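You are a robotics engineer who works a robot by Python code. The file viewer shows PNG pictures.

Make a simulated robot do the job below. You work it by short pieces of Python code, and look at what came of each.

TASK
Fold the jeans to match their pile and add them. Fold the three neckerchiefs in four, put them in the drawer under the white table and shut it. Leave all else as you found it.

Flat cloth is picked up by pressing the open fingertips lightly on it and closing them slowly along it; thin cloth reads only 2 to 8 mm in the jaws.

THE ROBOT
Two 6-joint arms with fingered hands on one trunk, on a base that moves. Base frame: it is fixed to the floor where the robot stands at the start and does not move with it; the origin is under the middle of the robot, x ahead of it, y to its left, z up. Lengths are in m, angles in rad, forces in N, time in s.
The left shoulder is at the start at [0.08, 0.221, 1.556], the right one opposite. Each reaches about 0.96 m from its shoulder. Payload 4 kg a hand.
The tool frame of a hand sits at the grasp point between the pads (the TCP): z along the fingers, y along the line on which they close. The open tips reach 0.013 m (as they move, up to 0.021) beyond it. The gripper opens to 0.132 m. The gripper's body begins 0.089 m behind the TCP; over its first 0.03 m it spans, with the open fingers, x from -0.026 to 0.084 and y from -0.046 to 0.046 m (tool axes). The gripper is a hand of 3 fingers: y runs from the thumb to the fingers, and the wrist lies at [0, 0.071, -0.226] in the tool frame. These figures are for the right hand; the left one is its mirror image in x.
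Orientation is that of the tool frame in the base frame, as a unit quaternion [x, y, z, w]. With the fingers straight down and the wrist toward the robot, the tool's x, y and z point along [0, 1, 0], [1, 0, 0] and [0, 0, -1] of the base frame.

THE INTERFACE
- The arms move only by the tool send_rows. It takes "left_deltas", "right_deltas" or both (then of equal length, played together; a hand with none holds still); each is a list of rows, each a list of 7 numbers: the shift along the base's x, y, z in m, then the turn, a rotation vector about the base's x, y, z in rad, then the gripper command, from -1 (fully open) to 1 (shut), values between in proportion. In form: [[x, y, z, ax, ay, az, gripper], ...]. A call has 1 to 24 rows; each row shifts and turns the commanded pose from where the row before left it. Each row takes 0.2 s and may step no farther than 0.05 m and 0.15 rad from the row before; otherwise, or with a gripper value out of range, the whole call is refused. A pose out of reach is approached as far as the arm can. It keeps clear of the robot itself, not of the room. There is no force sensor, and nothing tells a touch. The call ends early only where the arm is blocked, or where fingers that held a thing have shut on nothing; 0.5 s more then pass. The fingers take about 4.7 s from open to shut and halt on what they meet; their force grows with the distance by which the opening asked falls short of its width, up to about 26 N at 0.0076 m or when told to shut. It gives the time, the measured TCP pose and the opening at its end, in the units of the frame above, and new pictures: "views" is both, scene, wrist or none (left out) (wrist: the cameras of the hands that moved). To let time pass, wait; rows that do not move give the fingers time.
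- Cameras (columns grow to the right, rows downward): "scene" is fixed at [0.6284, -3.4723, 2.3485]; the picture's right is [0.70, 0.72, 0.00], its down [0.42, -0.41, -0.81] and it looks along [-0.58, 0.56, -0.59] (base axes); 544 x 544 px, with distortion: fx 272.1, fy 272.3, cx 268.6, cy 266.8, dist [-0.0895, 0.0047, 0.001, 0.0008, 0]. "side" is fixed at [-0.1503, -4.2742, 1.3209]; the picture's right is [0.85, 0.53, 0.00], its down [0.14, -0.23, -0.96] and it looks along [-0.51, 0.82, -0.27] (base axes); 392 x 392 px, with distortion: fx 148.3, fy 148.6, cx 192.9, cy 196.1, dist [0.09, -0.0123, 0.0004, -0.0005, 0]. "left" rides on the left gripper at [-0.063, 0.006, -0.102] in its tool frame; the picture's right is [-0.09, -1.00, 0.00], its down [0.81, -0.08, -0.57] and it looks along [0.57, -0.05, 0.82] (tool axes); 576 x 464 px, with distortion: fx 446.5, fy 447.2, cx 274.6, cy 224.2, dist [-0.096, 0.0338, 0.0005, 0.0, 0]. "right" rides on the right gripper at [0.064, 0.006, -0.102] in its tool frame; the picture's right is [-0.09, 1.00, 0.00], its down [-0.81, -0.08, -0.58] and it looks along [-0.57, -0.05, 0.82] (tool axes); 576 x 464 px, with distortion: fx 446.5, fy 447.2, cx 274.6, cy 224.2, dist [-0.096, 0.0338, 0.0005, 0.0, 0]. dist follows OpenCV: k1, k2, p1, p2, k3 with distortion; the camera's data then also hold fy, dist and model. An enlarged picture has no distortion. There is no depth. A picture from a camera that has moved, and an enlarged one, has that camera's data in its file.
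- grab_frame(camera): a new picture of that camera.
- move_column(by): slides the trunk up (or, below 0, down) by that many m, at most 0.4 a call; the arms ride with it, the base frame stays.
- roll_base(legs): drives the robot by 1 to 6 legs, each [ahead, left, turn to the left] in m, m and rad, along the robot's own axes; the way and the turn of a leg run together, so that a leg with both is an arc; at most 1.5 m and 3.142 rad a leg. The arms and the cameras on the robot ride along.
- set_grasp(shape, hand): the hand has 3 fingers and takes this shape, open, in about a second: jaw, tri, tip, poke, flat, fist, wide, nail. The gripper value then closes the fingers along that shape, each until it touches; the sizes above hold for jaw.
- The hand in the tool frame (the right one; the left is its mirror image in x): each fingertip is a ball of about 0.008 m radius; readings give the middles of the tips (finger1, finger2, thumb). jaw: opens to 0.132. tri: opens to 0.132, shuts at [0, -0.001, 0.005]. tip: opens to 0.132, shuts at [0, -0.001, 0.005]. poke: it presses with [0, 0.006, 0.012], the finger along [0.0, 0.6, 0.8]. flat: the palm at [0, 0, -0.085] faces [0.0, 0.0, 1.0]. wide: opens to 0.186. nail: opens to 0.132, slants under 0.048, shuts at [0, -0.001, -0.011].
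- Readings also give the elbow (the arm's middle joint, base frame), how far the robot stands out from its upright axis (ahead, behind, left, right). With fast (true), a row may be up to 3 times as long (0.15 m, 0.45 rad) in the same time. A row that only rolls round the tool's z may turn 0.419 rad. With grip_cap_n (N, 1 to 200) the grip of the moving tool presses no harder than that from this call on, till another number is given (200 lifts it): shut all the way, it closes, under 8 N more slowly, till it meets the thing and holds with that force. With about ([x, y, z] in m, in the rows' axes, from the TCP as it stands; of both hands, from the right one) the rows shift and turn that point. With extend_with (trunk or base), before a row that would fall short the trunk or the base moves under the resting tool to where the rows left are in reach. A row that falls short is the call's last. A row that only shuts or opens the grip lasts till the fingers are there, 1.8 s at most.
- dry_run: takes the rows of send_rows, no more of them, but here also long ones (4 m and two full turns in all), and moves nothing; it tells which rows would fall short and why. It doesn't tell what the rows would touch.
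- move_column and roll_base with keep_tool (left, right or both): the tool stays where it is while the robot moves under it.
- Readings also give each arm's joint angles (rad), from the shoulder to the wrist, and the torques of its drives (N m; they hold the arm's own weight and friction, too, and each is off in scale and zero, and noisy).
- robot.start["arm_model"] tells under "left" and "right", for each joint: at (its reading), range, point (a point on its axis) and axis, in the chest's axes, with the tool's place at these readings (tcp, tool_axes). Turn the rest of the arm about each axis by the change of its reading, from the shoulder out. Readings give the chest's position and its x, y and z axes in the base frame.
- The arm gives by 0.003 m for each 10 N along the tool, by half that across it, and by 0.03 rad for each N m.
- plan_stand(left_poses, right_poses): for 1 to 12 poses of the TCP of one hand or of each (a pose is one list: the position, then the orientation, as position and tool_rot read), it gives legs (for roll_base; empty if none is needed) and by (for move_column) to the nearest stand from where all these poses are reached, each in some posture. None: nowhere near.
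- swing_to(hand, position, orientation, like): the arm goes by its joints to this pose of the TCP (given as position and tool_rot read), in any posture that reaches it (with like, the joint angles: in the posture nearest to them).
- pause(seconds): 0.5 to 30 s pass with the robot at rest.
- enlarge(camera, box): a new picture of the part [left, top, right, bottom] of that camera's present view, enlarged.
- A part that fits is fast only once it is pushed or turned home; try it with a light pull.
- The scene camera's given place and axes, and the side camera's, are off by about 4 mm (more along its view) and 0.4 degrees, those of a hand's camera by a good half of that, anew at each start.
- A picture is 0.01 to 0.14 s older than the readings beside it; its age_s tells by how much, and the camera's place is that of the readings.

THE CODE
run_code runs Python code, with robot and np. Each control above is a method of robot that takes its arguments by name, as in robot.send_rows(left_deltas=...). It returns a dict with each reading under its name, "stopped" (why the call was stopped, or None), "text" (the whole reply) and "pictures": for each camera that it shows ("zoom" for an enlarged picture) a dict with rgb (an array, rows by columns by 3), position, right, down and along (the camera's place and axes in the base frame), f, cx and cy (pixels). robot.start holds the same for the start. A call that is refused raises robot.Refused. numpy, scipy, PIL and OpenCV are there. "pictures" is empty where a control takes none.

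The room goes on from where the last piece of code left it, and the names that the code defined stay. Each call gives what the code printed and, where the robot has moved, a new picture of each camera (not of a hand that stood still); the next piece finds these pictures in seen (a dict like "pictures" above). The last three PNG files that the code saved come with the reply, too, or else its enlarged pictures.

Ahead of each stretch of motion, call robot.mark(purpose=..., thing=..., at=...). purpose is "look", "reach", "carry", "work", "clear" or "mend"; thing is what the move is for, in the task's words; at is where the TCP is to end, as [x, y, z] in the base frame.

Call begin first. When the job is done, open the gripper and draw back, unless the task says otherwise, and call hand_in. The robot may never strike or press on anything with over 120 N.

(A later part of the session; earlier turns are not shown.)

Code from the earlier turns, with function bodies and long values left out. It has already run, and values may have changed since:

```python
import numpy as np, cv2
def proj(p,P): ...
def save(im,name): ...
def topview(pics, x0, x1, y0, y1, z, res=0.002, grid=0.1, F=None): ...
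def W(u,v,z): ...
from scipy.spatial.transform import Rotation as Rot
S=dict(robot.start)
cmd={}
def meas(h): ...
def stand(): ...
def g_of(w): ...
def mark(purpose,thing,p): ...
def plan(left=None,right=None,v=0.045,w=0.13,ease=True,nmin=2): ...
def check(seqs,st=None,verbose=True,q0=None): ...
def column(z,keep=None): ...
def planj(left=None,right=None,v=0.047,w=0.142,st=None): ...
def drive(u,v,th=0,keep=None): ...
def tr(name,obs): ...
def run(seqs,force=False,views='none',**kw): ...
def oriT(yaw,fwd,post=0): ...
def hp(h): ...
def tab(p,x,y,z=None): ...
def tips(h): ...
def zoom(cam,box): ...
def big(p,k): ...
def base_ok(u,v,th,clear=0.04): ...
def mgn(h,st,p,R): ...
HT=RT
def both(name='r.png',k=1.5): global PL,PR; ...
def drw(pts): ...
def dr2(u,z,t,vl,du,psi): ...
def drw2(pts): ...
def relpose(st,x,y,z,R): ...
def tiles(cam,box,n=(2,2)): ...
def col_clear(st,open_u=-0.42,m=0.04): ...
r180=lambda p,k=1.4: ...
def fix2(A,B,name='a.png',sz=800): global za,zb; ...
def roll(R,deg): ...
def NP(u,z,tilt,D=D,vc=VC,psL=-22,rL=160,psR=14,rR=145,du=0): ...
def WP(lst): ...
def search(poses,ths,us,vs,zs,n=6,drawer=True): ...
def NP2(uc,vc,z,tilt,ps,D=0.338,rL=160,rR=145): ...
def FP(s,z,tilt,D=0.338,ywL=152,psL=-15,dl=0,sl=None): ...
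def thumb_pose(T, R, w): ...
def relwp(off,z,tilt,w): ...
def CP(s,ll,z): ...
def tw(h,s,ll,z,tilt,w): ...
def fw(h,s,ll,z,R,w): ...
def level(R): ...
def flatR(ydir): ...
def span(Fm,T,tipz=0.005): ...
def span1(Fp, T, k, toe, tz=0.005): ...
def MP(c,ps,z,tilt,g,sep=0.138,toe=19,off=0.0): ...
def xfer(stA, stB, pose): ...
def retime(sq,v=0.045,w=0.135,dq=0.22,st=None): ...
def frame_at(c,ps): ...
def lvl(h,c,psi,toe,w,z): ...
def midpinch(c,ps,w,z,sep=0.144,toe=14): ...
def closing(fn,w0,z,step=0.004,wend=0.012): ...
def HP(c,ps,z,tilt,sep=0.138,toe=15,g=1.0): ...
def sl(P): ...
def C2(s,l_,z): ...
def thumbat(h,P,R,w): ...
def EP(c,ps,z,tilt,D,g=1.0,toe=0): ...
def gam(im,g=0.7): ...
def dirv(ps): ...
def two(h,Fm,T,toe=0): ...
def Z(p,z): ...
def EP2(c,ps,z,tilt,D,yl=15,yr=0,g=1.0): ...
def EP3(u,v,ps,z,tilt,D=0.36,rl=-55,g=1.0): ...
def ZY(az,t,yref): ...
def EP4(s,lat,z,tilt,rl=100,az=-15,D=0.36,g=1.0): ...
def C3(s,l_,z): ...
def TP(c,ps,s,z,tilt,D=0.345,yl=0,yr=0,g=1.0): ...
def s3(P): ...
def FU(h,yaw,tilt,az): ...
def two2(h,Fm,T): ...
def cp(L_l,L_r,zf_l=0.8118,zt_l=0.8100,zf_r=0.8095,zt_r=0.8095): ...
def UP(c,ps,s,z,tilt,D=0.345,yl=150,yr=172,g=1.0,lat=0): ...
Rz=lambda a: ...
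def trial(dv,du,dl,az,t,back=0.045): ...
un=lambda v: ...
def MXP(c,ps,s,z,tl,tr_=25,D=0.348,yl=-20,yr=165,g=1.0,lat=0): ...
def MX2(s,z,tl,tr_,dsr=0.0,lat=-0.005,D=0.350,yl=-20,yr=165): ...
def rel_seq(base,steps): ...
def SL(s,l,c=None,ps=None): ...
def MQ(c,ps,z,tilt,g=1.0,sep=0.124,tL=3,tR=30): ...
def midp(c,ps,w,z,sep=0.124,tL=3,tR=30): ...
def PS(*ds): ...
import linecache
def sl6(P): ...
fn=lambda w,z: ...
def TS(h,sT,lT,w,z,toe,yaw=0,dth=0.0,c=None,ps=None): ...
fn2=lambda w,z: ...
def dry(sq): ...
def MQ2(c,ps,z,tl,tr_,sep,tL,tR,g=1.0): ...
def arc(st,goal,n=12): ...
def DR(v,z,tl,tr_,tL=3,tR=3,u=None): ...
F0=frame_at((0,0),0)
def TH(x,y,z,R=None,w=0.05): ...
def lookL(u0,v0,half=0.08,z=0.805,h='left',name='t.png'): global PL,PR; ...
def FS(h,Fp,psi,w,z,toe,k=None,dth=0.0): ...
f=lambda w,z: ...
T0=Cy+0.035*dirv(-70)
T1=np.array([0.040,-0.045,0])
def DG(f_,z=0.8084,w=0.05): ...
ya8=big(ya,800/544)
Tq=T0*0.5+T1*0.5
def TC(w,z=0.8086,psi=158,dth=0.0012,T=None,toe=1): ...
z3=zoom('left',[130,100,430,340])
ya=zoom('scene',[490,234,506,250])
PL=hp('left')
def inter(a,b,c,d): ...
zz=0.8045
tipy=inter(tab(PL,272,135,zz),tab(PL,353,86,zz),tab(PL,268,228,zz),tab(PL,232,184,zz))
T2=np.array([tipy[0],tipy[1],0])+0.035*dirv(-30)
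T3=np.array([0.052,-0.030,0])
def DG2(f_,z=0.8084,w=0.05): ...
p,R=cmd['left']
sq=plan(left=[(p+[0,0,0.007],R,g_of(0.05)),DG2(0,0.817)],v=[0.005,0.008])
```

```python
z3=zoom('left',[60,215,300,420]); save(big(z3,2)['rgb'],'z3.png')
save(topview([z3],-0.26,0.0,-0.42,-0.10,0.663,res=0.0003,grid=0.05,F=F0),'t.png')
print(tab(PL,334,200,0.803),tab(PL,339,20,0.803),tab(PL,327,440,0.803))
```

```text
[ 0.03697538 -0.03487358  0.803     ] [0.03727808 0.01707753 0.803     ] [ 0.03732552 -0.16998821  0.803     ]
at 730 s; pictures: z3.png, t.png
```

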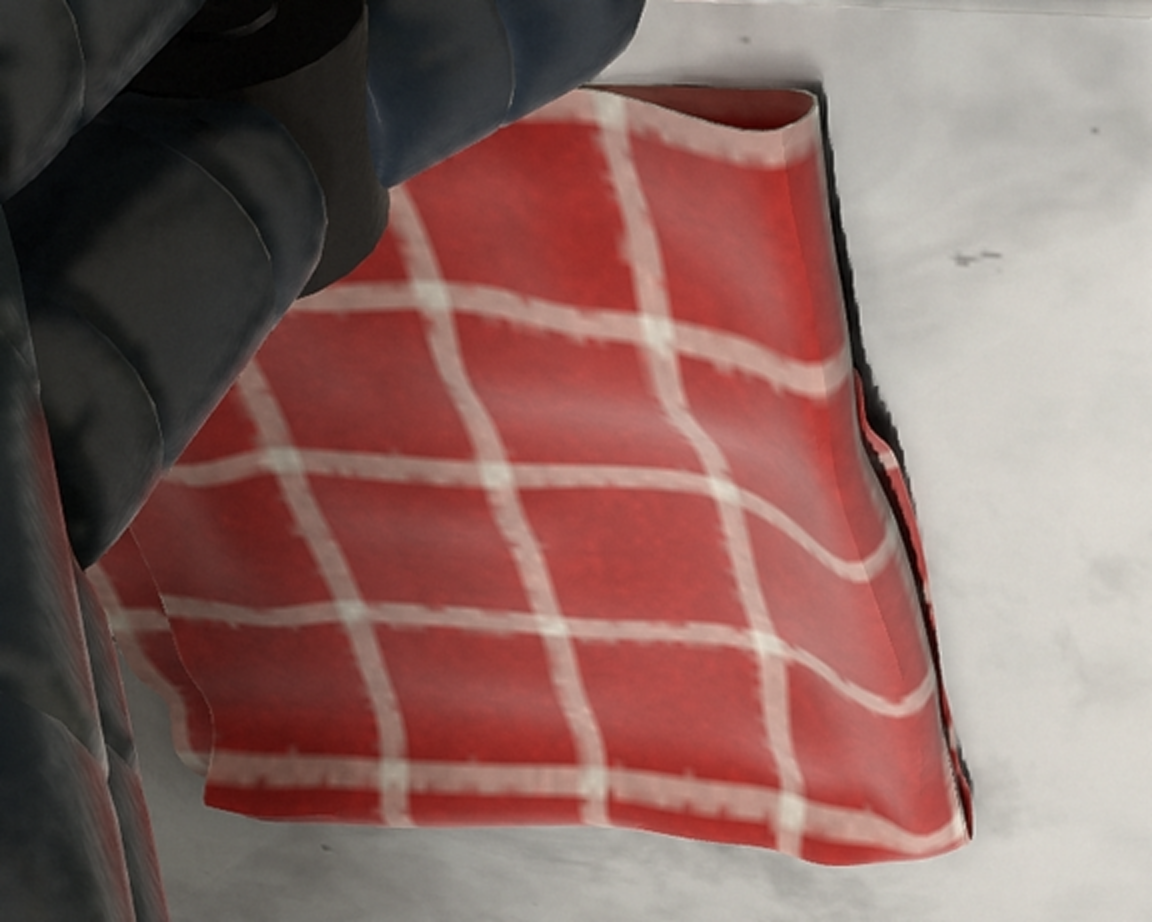

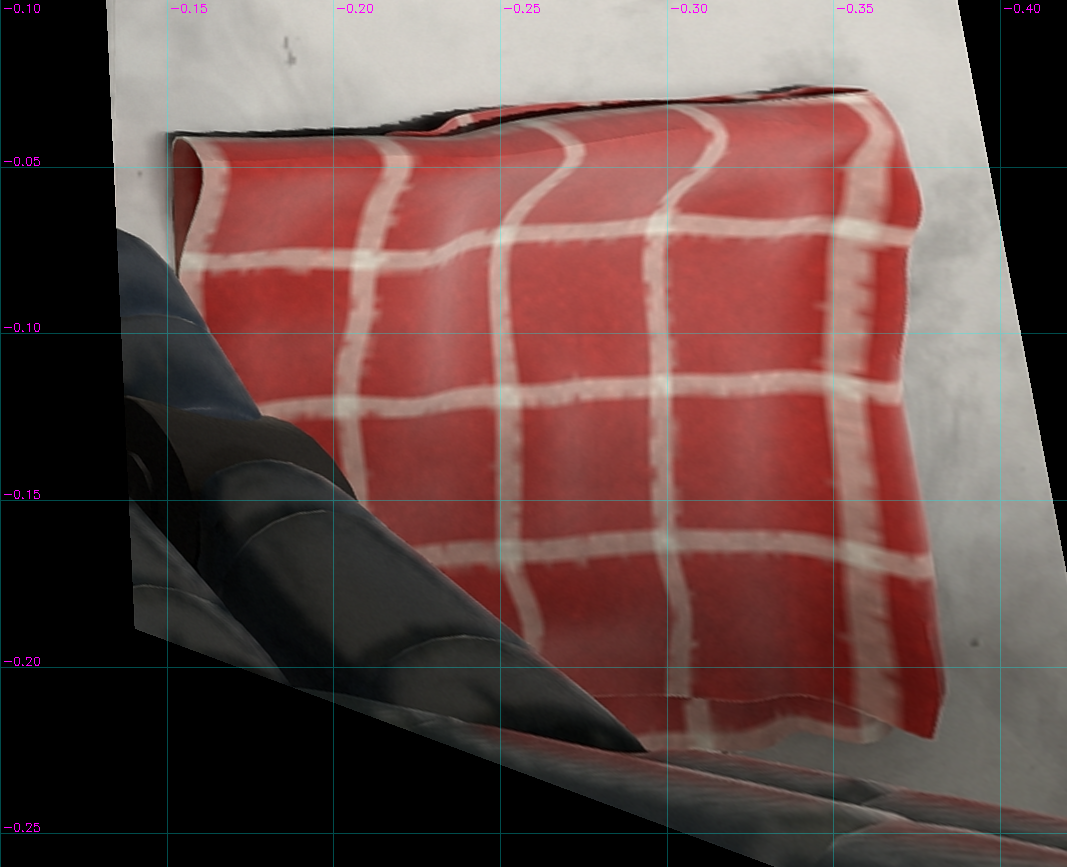

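```python
def TE(u,t,w,z=0.8088,v=-0.028,psi=171): return TH(u,v,z,HT('left',psi,t,0),w)
sq=plan(left=[TE(0.046,0,0.05,0.8086),TE(0.0415,-22,0.046)],v=0.01,w=0.1)
sq['left']+=[TE(0.0415,-22,w) for w in (0.041,0.036,0.031,0.026,0.021)]
check(sq)
mark('reach','yellow neckerchief',sq['left'][-1][0])
r=run(sq,grip_cap_n=12)
print(S['left_grip_width'],np.round(tips('left'),4))
z3=zoom('left',[130,80,430,320]); save(np.clip((big(z3,1.6)['rgb']/255.)**0.7*255,0,255).astype(np.uint8),'z3.png')
```

```text
check left rows 12 margin 0.47 at row 6 joint 4 wrist 1.44 elbow z 1.09 dq 0.10 q_end [ 0.66  0.02  1.37  1.08 -1.52  1.39]
0.0188 [[ 0.0147 -0.0121  0.7977]
 [ 0.0114 -0.0362  0.7973]
 [ 0.0374 -0.0279  0.809 ]]
at 734 s; pictures: scene, left, side, z3.png
```

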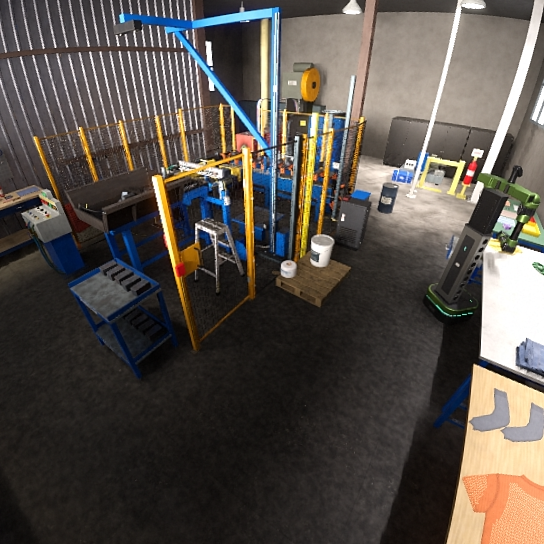

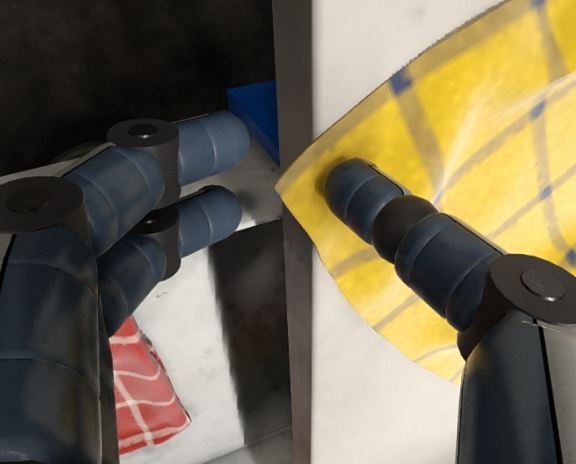

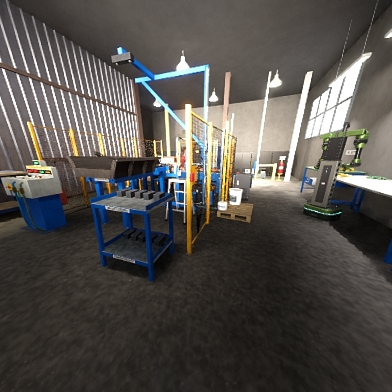

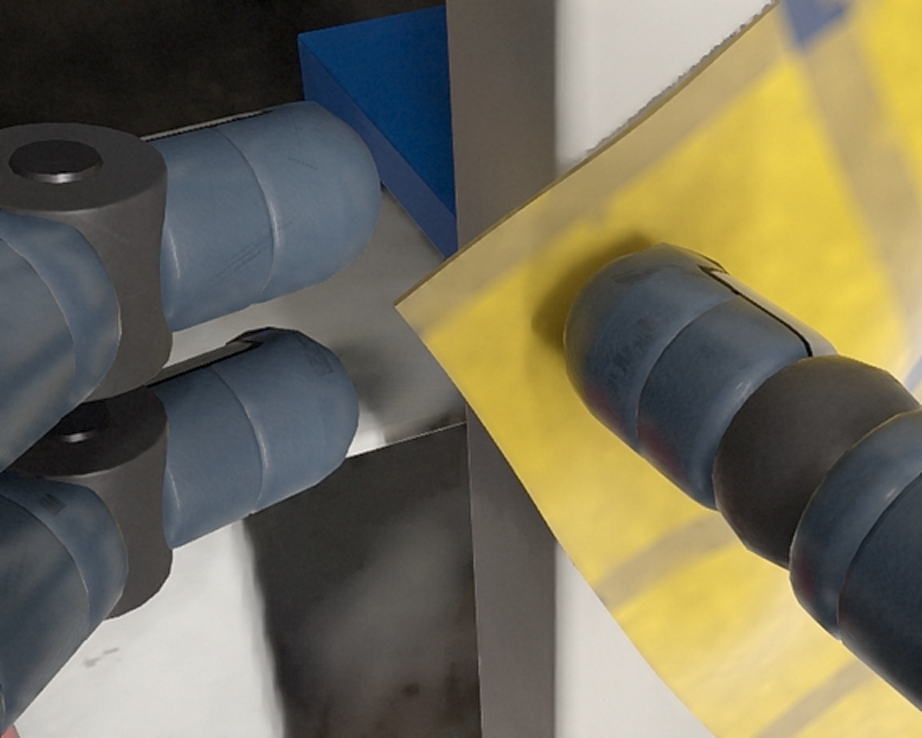

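```python
z16=big(z3,1.6)
A1=tab(z16,557,178,0.8035); B1=tab(z16,557,540,0.8035); D1=tab(z16,797,50,0.804); D0=tab(z16,775,5,0.804); SB=tab(z16,600,605,0.804)
print(A1,B1,D0,SB)
for z in np.arange(0.775,0.815,0.004):
    t=tab(z16,395,305,z); a=A1-t;b=B1-t
    print(round(z,3),t.round(4),np.degrees(np.arccos(a@b/np.linalg.norm(a)/np.linalg.norm(b))).round(1),'lenA to dot',(np.linalg.norm(a)+np.linalg.norm(D0-A1)).round(4),'lenB to stripe',(np.linalg.norm(b)+np.linalg.norm(SB-B1)).round(4))
```

```text
[ 0.03487561 -0.01045177  0.8035    ] [ 0.03488469 -0.05286786  0.8035    ] [0.05508418 0.00110274 0.804     ] [ 0.0399776  -0.06432326  0.804     ]
0.775 [ 0.0283 -0.0379  0.775 ] 70.3 lenA to dot 0.0634 lenB to stripe 0.0454
0.779 [ 0.027  -0.0352  0.779 ] 78.4 lenA to dot 0.059 lenB to stripe 0.0438
0.783 [ 0.0258 -0.0325  0.783 ] 86.7 lenA to dot 0.0548 lenB to stripe 0.0428
0.787 [ 0.0245 -0.0299  0.787 ] 94.6 lenA to dot 0.0508 lenB to stripe 0.0427
0.791 [ 0.0232 -0.0272  0.791 ] 100.7 lenA to dot 0.0472 lenB to stripe 0.0434
0.795 [ 0.0219 -0.0246  0.795 ] 103.7 lenA to dot 0.0442 lenB to stripe 0.0448
0.799 [ 0.0207 -0.0219  0.799 ] 101.8 lenA to dot 0.0421 lenB to stripe 0.0469
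0.803 [ 0.0194 -0.0193  0.803 ] 94.8 lenA to dot 0.0411 lenB to stripe 0.0496
0.807 [ 0.0181 -0.0166  0.807 ] 84.5 lenA to dot 0.0415 lenB to stripe 0.0527
0.811 [ 0.0168 -0.0139  0.811 ] 73.5 lenA to dot 0.0431 lenB to stripe 0.0561
at 734 s; pictures: none, as the robot has not moved
```

```python
def FT2(uF,zF,uT,zT): return two2('left',[uF,-0.0235,zF],[uT,-0.0235-0.12*(uT-uF),zT])
rows=[FT2(0.012,0.7975,0.046,0.8145),FT2(0.011,0.797,0.053,0.8135),FT2(0.011,0.796,0.053,0.8110),FT2(0.011,0.795,0.053,0.8090),FT2(0.011,0.795,0.053,0.8090),
      FT2(0.011,0.7955,0.049,0.8090),FT2(0.011,0.796,0.045,0.8092),FT2(0.012,0.7965,0.0415,0.8094)]
sq={'left':rows}; check(sq)
print([round(Rot.from_matrix(rows[i+1][1]@rows[i][1].T).magnitude(),3) for i in range(len(rows)-1)],Rot.from_matrix(rows[0][1]@cmd['left'][1].T).magnitude())
r=run(sq,grip_cap_n=12)
print(S['left_grip_width'],np.round(tips('left'),4))
z3=zoom('left',[130,80,430,320]); save(np.clip((big(z3,1.6)['rgb']/255.)**0.7*255,0,255).astype(np.uint8),'z3.png')
```

```text
check left rows 8 margin 0.50 at row 3 joint 1 wrist 1.44 elbow z 1.09 dq 0.08 q_end [ 0.65  0.    1.39  1.08 -1.49  1.42]
[0.086, 0.032, 0.021, 0.0, 0.018, 0.027, 0.039] 0.06510927767066028
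0.0164 [[ 0.0176 -0.0121  0.8001]
 [ 0.0157 -0.035   0.8007]
 [ 0.0367 -0.0263  0.8088]]
at 737 s; pictures: scene, left, side, z3.png
```

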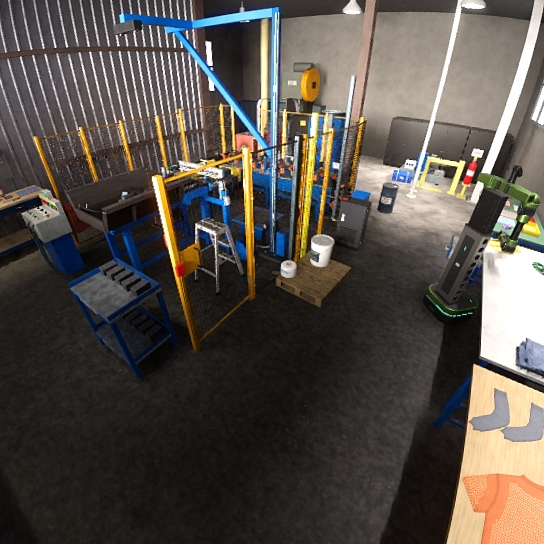

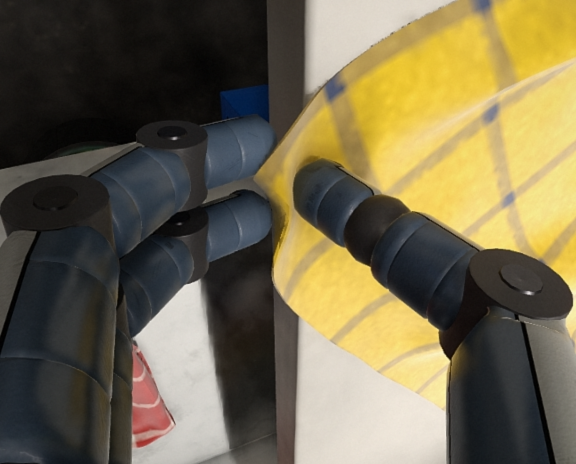

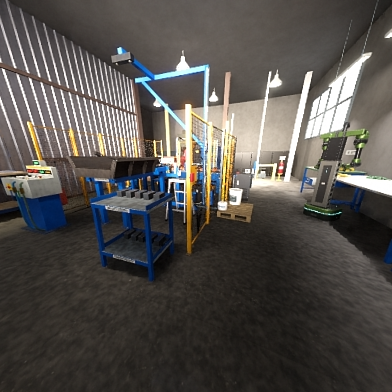

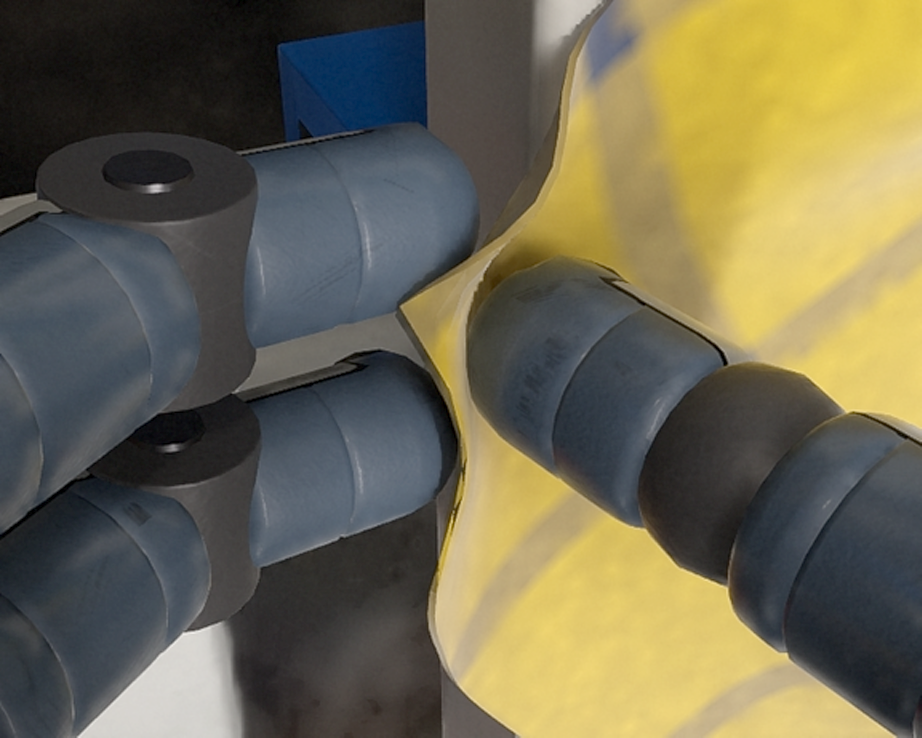

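```python
p,R=cmd['left']
rows=[(p+[0,0,0.0005],R,1.0),(p+[0,0,0.001],R,1.0),(p+[0,0,0.001],R,1.0),(p+[0,0,0.006],R,1.0),(p+[0.002,0,0.018],R,1.0),(p+[0.008,0,0.04],R,1.0)]
r=run({'left':rows},grip_cap_n=12)
print(S['left_grip_width'],np.round(tips('left'),4))
z3=zoom('left',[130,80,430,320]); save(np.clip((big(z3,1.6)['rgb']/255.)**0.7*255,0,255).astype(np.uint8),'z3.png')
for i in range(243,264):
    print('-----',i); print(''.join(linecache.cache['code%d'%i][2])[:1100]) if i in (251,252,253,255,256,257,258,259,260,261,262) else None
```

```text
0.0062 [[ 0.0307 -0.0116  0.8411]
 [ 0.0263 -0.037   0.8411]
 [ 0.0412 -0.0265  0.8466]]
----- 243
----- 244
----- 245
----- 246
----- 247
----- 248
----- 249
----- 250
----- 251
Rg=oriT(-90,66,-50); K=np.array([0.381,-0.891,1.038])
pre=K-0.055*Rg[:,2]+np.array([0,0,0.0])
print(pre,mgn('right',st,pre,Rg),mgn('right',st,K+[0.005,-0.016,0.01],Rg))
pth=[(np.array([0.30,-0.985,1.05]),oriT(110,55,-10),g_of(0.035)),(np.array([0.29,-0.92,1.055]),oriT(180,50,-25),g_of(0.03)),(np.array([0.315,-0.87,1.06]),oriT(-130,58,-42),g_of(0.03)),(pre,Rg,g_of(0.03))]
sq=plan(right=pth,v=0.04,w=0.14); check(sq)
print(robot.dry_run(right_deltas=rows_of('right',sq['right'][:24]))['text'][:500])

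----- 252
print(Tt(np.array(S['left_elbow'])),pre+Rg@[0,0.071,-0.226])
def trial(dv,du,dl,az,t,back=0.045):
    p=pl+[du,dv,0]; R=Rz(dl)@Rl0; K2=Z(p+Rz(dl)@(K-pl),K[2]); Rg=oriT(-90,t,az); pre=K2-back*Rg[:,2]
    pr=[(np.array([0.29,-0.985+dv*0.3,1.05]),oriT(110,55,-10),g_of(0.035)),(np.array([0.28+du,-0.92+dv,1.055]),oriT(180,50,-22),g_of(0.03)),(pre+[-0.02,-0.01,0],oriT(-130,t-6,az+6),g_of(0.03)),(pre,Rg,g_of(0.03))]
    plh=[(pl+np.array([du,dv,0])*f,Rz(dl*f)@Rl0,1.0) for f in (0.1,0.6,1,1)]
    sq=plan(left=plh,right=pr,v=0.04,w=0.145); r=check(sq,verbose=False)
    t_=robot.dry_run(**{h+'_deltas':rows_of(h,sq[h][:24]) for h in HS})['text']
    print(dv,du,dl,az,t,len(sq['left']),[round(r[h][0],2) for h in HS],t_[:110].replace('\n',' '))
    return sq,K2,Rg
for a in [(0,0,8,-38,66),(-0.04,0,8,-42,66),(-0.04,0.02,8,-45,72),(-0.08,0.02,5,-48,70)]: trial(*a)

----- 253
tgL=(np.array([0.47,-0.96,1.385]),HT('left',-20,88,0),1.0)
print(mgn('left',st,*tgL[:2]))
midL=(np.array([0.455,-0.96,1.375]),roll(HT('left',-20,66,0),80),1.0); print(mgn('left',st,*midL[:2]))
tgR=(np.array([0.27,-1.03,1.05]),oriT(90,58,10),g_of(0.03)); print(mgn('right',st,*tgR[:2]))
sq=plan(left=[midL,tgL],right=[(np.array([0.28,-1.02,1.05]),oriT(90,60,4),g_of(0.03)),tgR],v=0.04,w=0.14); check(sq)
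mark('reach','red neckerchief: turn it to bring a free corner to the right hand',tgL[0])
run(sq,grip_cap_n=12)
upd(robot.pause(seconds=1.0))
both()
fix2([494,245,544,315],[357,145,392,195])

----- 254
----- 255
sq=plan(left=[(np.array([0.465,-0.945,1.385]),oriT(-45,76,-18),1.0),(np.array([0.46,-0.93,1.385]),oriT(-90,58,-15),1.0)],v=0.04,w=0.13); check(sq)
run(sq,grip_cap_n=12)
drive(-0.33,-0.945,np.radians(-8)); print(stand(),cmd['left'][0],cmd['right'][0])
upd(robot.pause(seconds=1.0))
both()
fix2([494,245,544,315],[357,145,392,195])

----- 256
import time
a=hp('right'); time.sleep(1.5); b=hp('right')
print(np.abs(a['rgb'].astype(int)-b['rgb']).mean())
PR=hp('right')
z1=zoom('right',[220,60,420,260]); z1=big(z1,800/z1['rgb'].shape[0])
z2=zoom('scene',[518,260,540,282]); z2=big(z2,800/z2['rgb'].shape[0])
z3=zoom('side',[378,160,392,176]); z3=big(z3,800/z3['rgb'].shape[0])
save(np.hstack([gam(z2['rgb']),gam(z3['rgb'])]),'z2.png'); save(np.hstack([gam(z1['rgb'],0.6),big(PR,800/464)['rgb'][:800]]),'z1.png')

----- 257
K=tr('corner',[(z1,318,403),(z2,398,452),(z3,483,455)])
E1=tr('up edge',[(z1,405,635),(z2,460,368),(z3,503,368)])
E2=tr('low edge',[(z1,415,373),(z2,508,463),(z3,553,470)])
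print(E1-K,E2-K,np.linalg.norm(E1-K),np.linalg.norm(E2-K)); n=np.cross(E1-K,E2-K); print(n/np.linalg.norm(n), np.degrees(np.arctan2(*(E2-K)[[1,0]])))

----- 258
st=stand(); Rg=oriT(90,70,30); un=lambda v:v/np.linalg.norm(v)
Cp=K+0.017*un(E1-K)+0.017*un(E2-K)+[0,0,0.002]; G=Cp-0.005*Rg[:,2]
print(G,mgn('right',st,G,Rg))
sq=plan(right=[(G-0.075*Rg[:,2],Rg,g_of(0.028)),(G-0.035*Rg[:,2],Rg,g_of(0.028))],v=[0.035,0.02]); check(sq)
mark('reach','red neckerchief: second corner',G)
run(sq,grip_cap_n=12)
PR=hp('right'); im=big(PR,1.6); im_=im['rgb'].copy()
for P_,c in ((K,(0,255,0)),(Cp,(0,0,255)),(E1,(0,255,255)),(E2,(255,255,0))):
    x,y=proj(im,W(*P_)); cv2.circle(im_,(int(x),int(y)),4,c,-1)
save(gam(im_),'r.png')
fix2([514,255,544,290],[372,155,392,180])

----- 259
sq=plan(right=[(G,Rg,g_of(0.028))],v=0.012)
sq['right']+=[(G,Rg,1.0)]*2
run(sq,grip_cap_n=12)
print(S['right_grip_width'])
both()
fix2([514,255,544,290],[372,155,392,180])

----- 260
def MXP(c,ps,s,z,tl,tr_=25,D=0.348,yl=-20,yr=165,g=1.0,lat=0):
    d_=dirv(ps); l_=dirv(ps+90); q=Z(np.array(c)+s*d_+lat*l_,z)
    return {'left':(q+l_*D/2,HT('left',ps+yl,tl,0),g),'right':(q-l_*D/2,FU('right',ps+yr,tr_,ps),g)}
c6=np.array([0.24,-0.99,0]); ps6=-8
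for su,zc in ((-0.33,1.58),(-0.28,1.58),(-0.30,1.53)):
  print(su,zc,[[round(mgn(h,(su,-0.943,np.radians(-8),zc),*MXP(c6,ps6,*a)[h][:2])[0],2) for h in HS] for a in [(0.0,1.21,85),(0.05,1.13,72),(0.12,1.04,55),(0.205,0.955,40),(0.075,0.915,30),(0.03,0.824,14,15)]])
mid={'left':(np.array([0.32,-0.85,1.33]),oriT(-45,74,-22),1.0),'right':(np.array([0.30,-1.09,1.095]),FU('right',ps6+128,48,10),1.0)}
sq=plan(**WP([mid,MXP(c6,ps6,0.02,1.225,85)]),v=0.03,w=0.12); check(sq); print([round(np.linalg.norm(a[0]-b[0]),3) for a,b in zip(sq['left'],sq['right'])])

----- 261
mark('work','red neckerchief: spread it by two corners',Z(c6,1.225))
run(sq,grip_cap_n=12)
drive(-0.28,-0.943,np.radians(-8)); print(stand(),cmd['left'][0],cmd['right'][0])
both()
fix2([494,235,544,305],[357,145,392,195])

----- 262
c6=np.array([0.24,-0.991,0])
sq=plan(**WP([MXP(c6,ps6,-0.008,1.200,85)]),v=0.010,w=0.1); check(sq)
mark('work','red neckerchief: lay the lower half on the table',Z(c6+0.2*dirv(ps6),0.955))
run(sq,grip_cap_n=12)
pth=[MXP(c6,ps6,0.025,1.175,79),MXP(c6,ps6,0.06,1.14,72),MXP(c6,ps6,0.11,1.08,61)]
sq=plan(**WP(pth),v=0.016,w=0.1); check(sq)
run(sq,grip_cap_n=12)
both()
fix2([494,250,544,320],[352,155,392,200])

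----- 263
at 739 s; pictures: scene, left, side, z3.png
```

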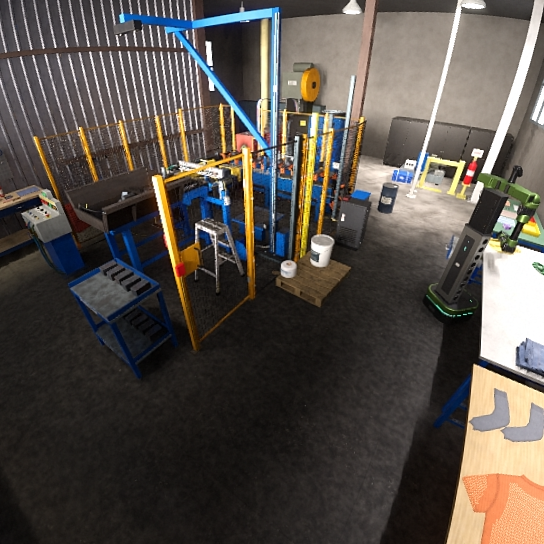

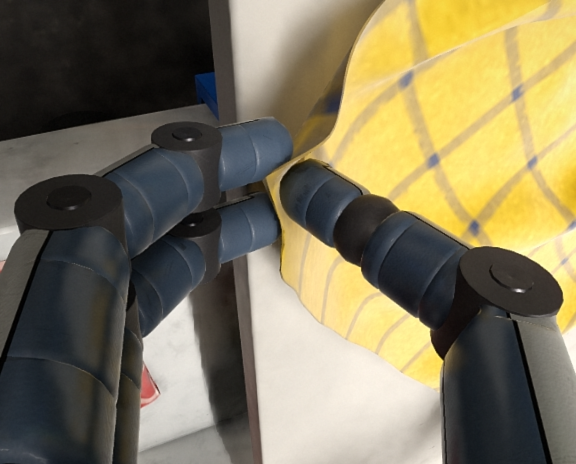

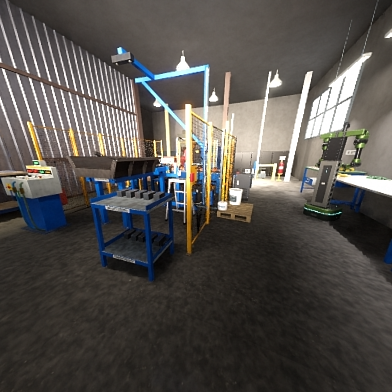

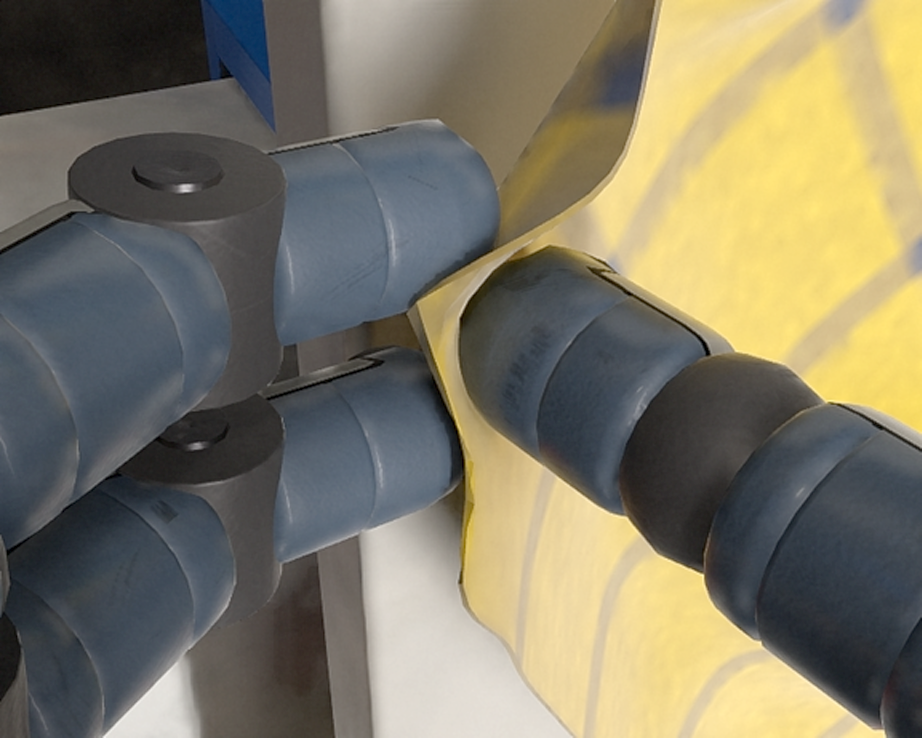

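```python
stW=(-0.33,-0.945,np.radians(-8),1.578)
for x,y in [(0.62,0.10),(0.70,0.10),(0.78,0.10)]:
    print(x,y)
    for yaw in (90,120,150,165):
        o=[]
        for t in (20,35,50,65,80):
            p,R=relpose(stW,x,y,1.385,oriT(yaw,t,0)); o.append(round(float(mgn('left',stW,p,R)[0]),2))
        print('   yaw',yaw,o)
```

```text
0.62 0.1
   yaw 90 [-0.06, 0.09, 0.3, 0.23, 0.24]
   yaw 120 [0.17, 0.34, 0.24, 0.22, 0.28]
   yaw 150 [0.14, 0.22, 0.23, 0.24, 0.33]
   yaw 165 [-0.06, -0.04, -0.04, -0.1, 0.36]
0.7 0.1
   yaw 90 [0.06, 0.21, 0.41, 0.48, 0.48]
   yaw 120 [0.3, 0.5, 0.5, 0.47, 0.52]
   yaw 150 [0.18, 0.26, 0.35, 0.48, 0.56]
   yaw 165 [-0.05, -0.02, -0.01, -0.04, 0.58]
0.78 0.1
   yaw 90 [0.22, 0.34, 0.53, 0.77, 0.76]
   yaw 120 [0.46, 0.64, 0.79, 0.75, 0.79]
   yaw 150 [0.23, 0.3, 0.4, 0.6, 0.82]
   yaw 165 [-0.03, -0.0, 0.02, 0.01, 0.82]
at 739 s; pictures: none, as the robot has not moved
```

```python
st=stand()
pH,RH=relpose(stW,0.70,0.08,1.395,oriT(135,45,0)); tL=xfer(stW,st,(pH,RH,1.0)); print(tL[0])
sq=retime(planj(left=[tL]),v=0.04); check(sq); print(dry(sq))
for k in range(0,len(sq['left']),3): print(k,sq['left'][k][0].round(3))
print([(base_ok(*s,clear=0.03),col_clear(s,-0.36,0.03)) for s in arc(st,stW)])
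print([relpose(s+(1.578,),0.70,0.08,1.395,np.eye(3))[0][:2].round(2).tolist() for s in arc(st,stW,7)])
```

```text
[ 0.36540606 -0.03356862  1.2773    ]
check left rows 16 margin 0.50 at row 0 joint 4 wrist 1.20 elbow z 1.09 dq 0.08 q_end [-0.21  0.47  2.05  0.29 -1.2   2.44]
[]
0 [ 0.043 -0.014  0.859]
3 [0.114 0.034 0.936]
6 [0.19  0.05  1.021]
9 [0.262 0.04  1.11 ]
12 [0.324 0.007 1.201]
15 [ 0.365 -0.034  1.277]
[(True, True), (True, True), (True, True), (True, True), (True, True), (True, True), (True, True), (True, True), (True, True), (True, True), (True, True), (True, True)]
[[0.37, -0.03], [0.43, -0.18], [0.47, -0.34], [0.48, -0.5], [0.47, -0.66], [0.43, -0.81], [0.37, -0.96]]
at 739 s; pictures: scene, side
```

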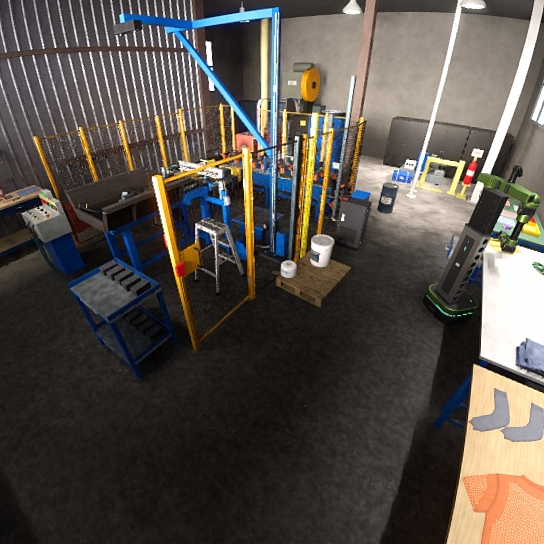

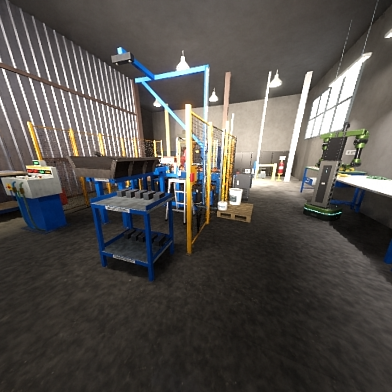

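```python
sq=retime(plan(left=[tL],v=0.035),v=0.035); check(sq)
mark('carry','yellow neckerchief',pH)
r=run(sq,grip_cap_n=12)
r=column(1.578); print(S['left_grip_width'])
both()
fix2([494,205,544,270],[340,135,392,187])
```

```text
check left rows 17 margin 0.44 at row 11 joint 2 wrist 1.19 elbow z 1.08 dq 0.09 q_end [-0.21  0.47  2.05  0.29 -1.2   2.44]
0.0046
at 746 s; pictures: scene, right, left, side, r.png, a.png
```

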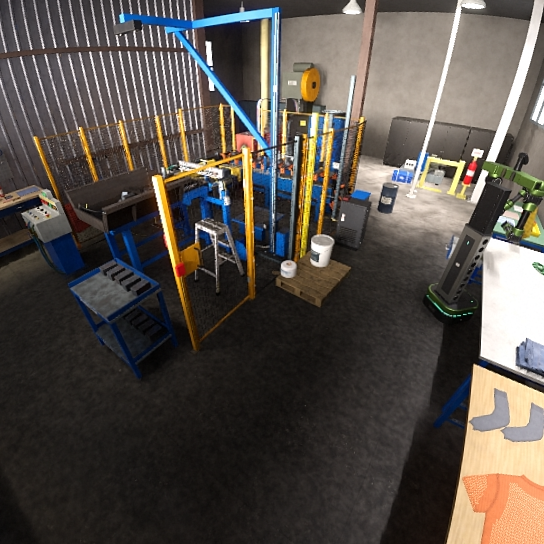

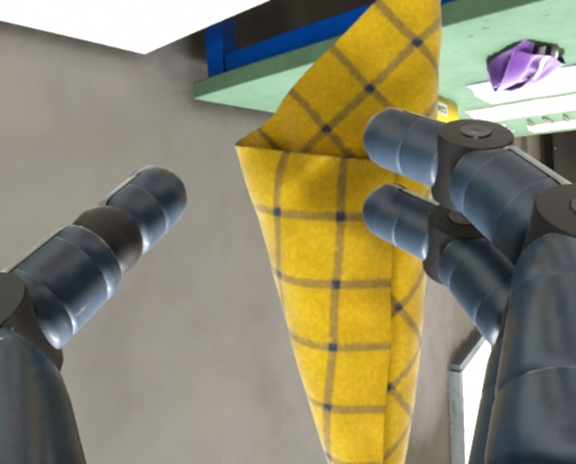

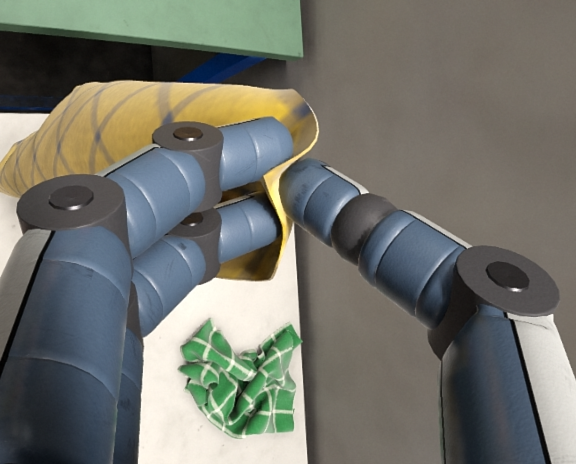

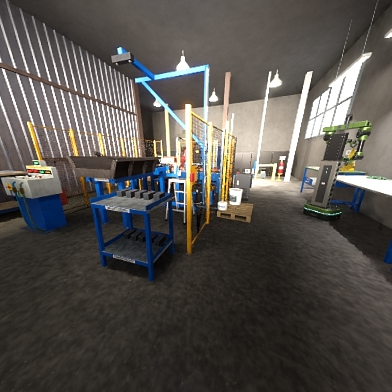

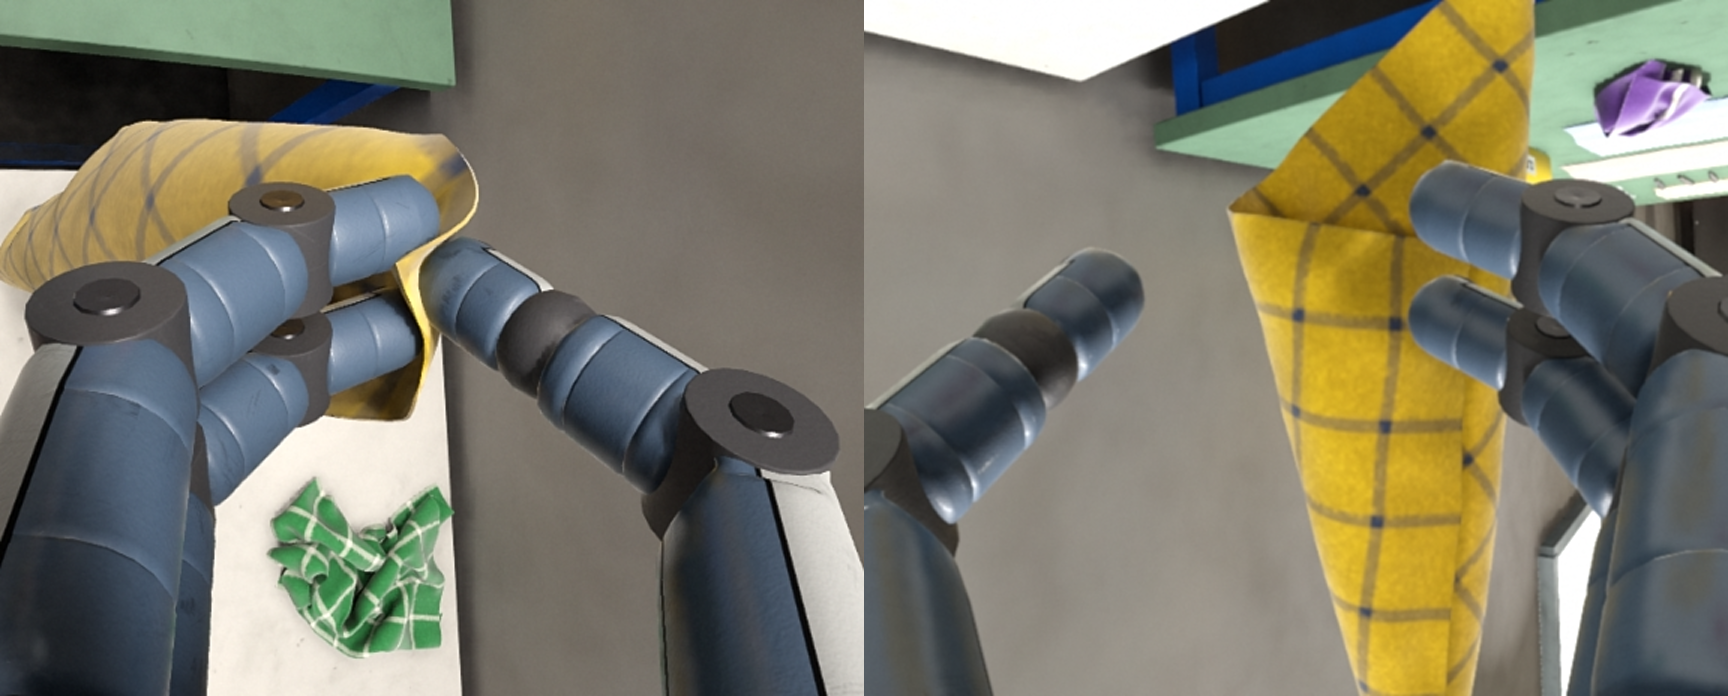

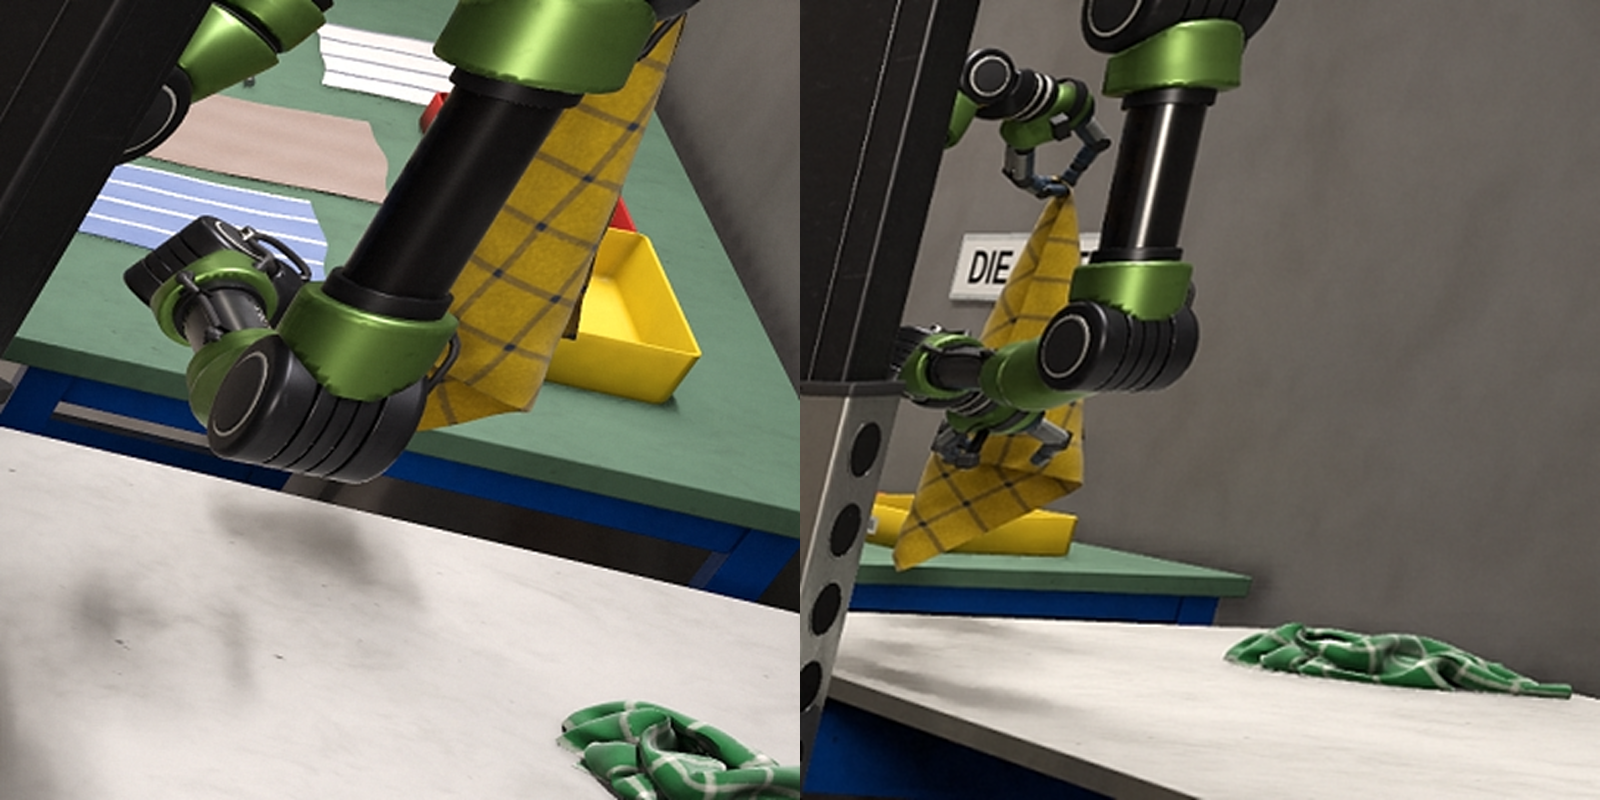

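```python
zg=zoom('left',[160,300,320,450]); zg=big(zg,2); save(zg['rgb'],'zg.png')
r=drive(*stW[:3]); print(stand(),r.get('stopped'),S['left_grip_width'])
both()
fix2([494,245,544,315],[352,140,392,192])
```

```text
(np.float64(-0.3293023376795844), np.float64(-0.9398446150288678), np.float64(-0.1352364627549462), 1.5778) None 0.0046
at 753 s; pictures: scene, right, left, side, zg.png, r.png, a.png
```

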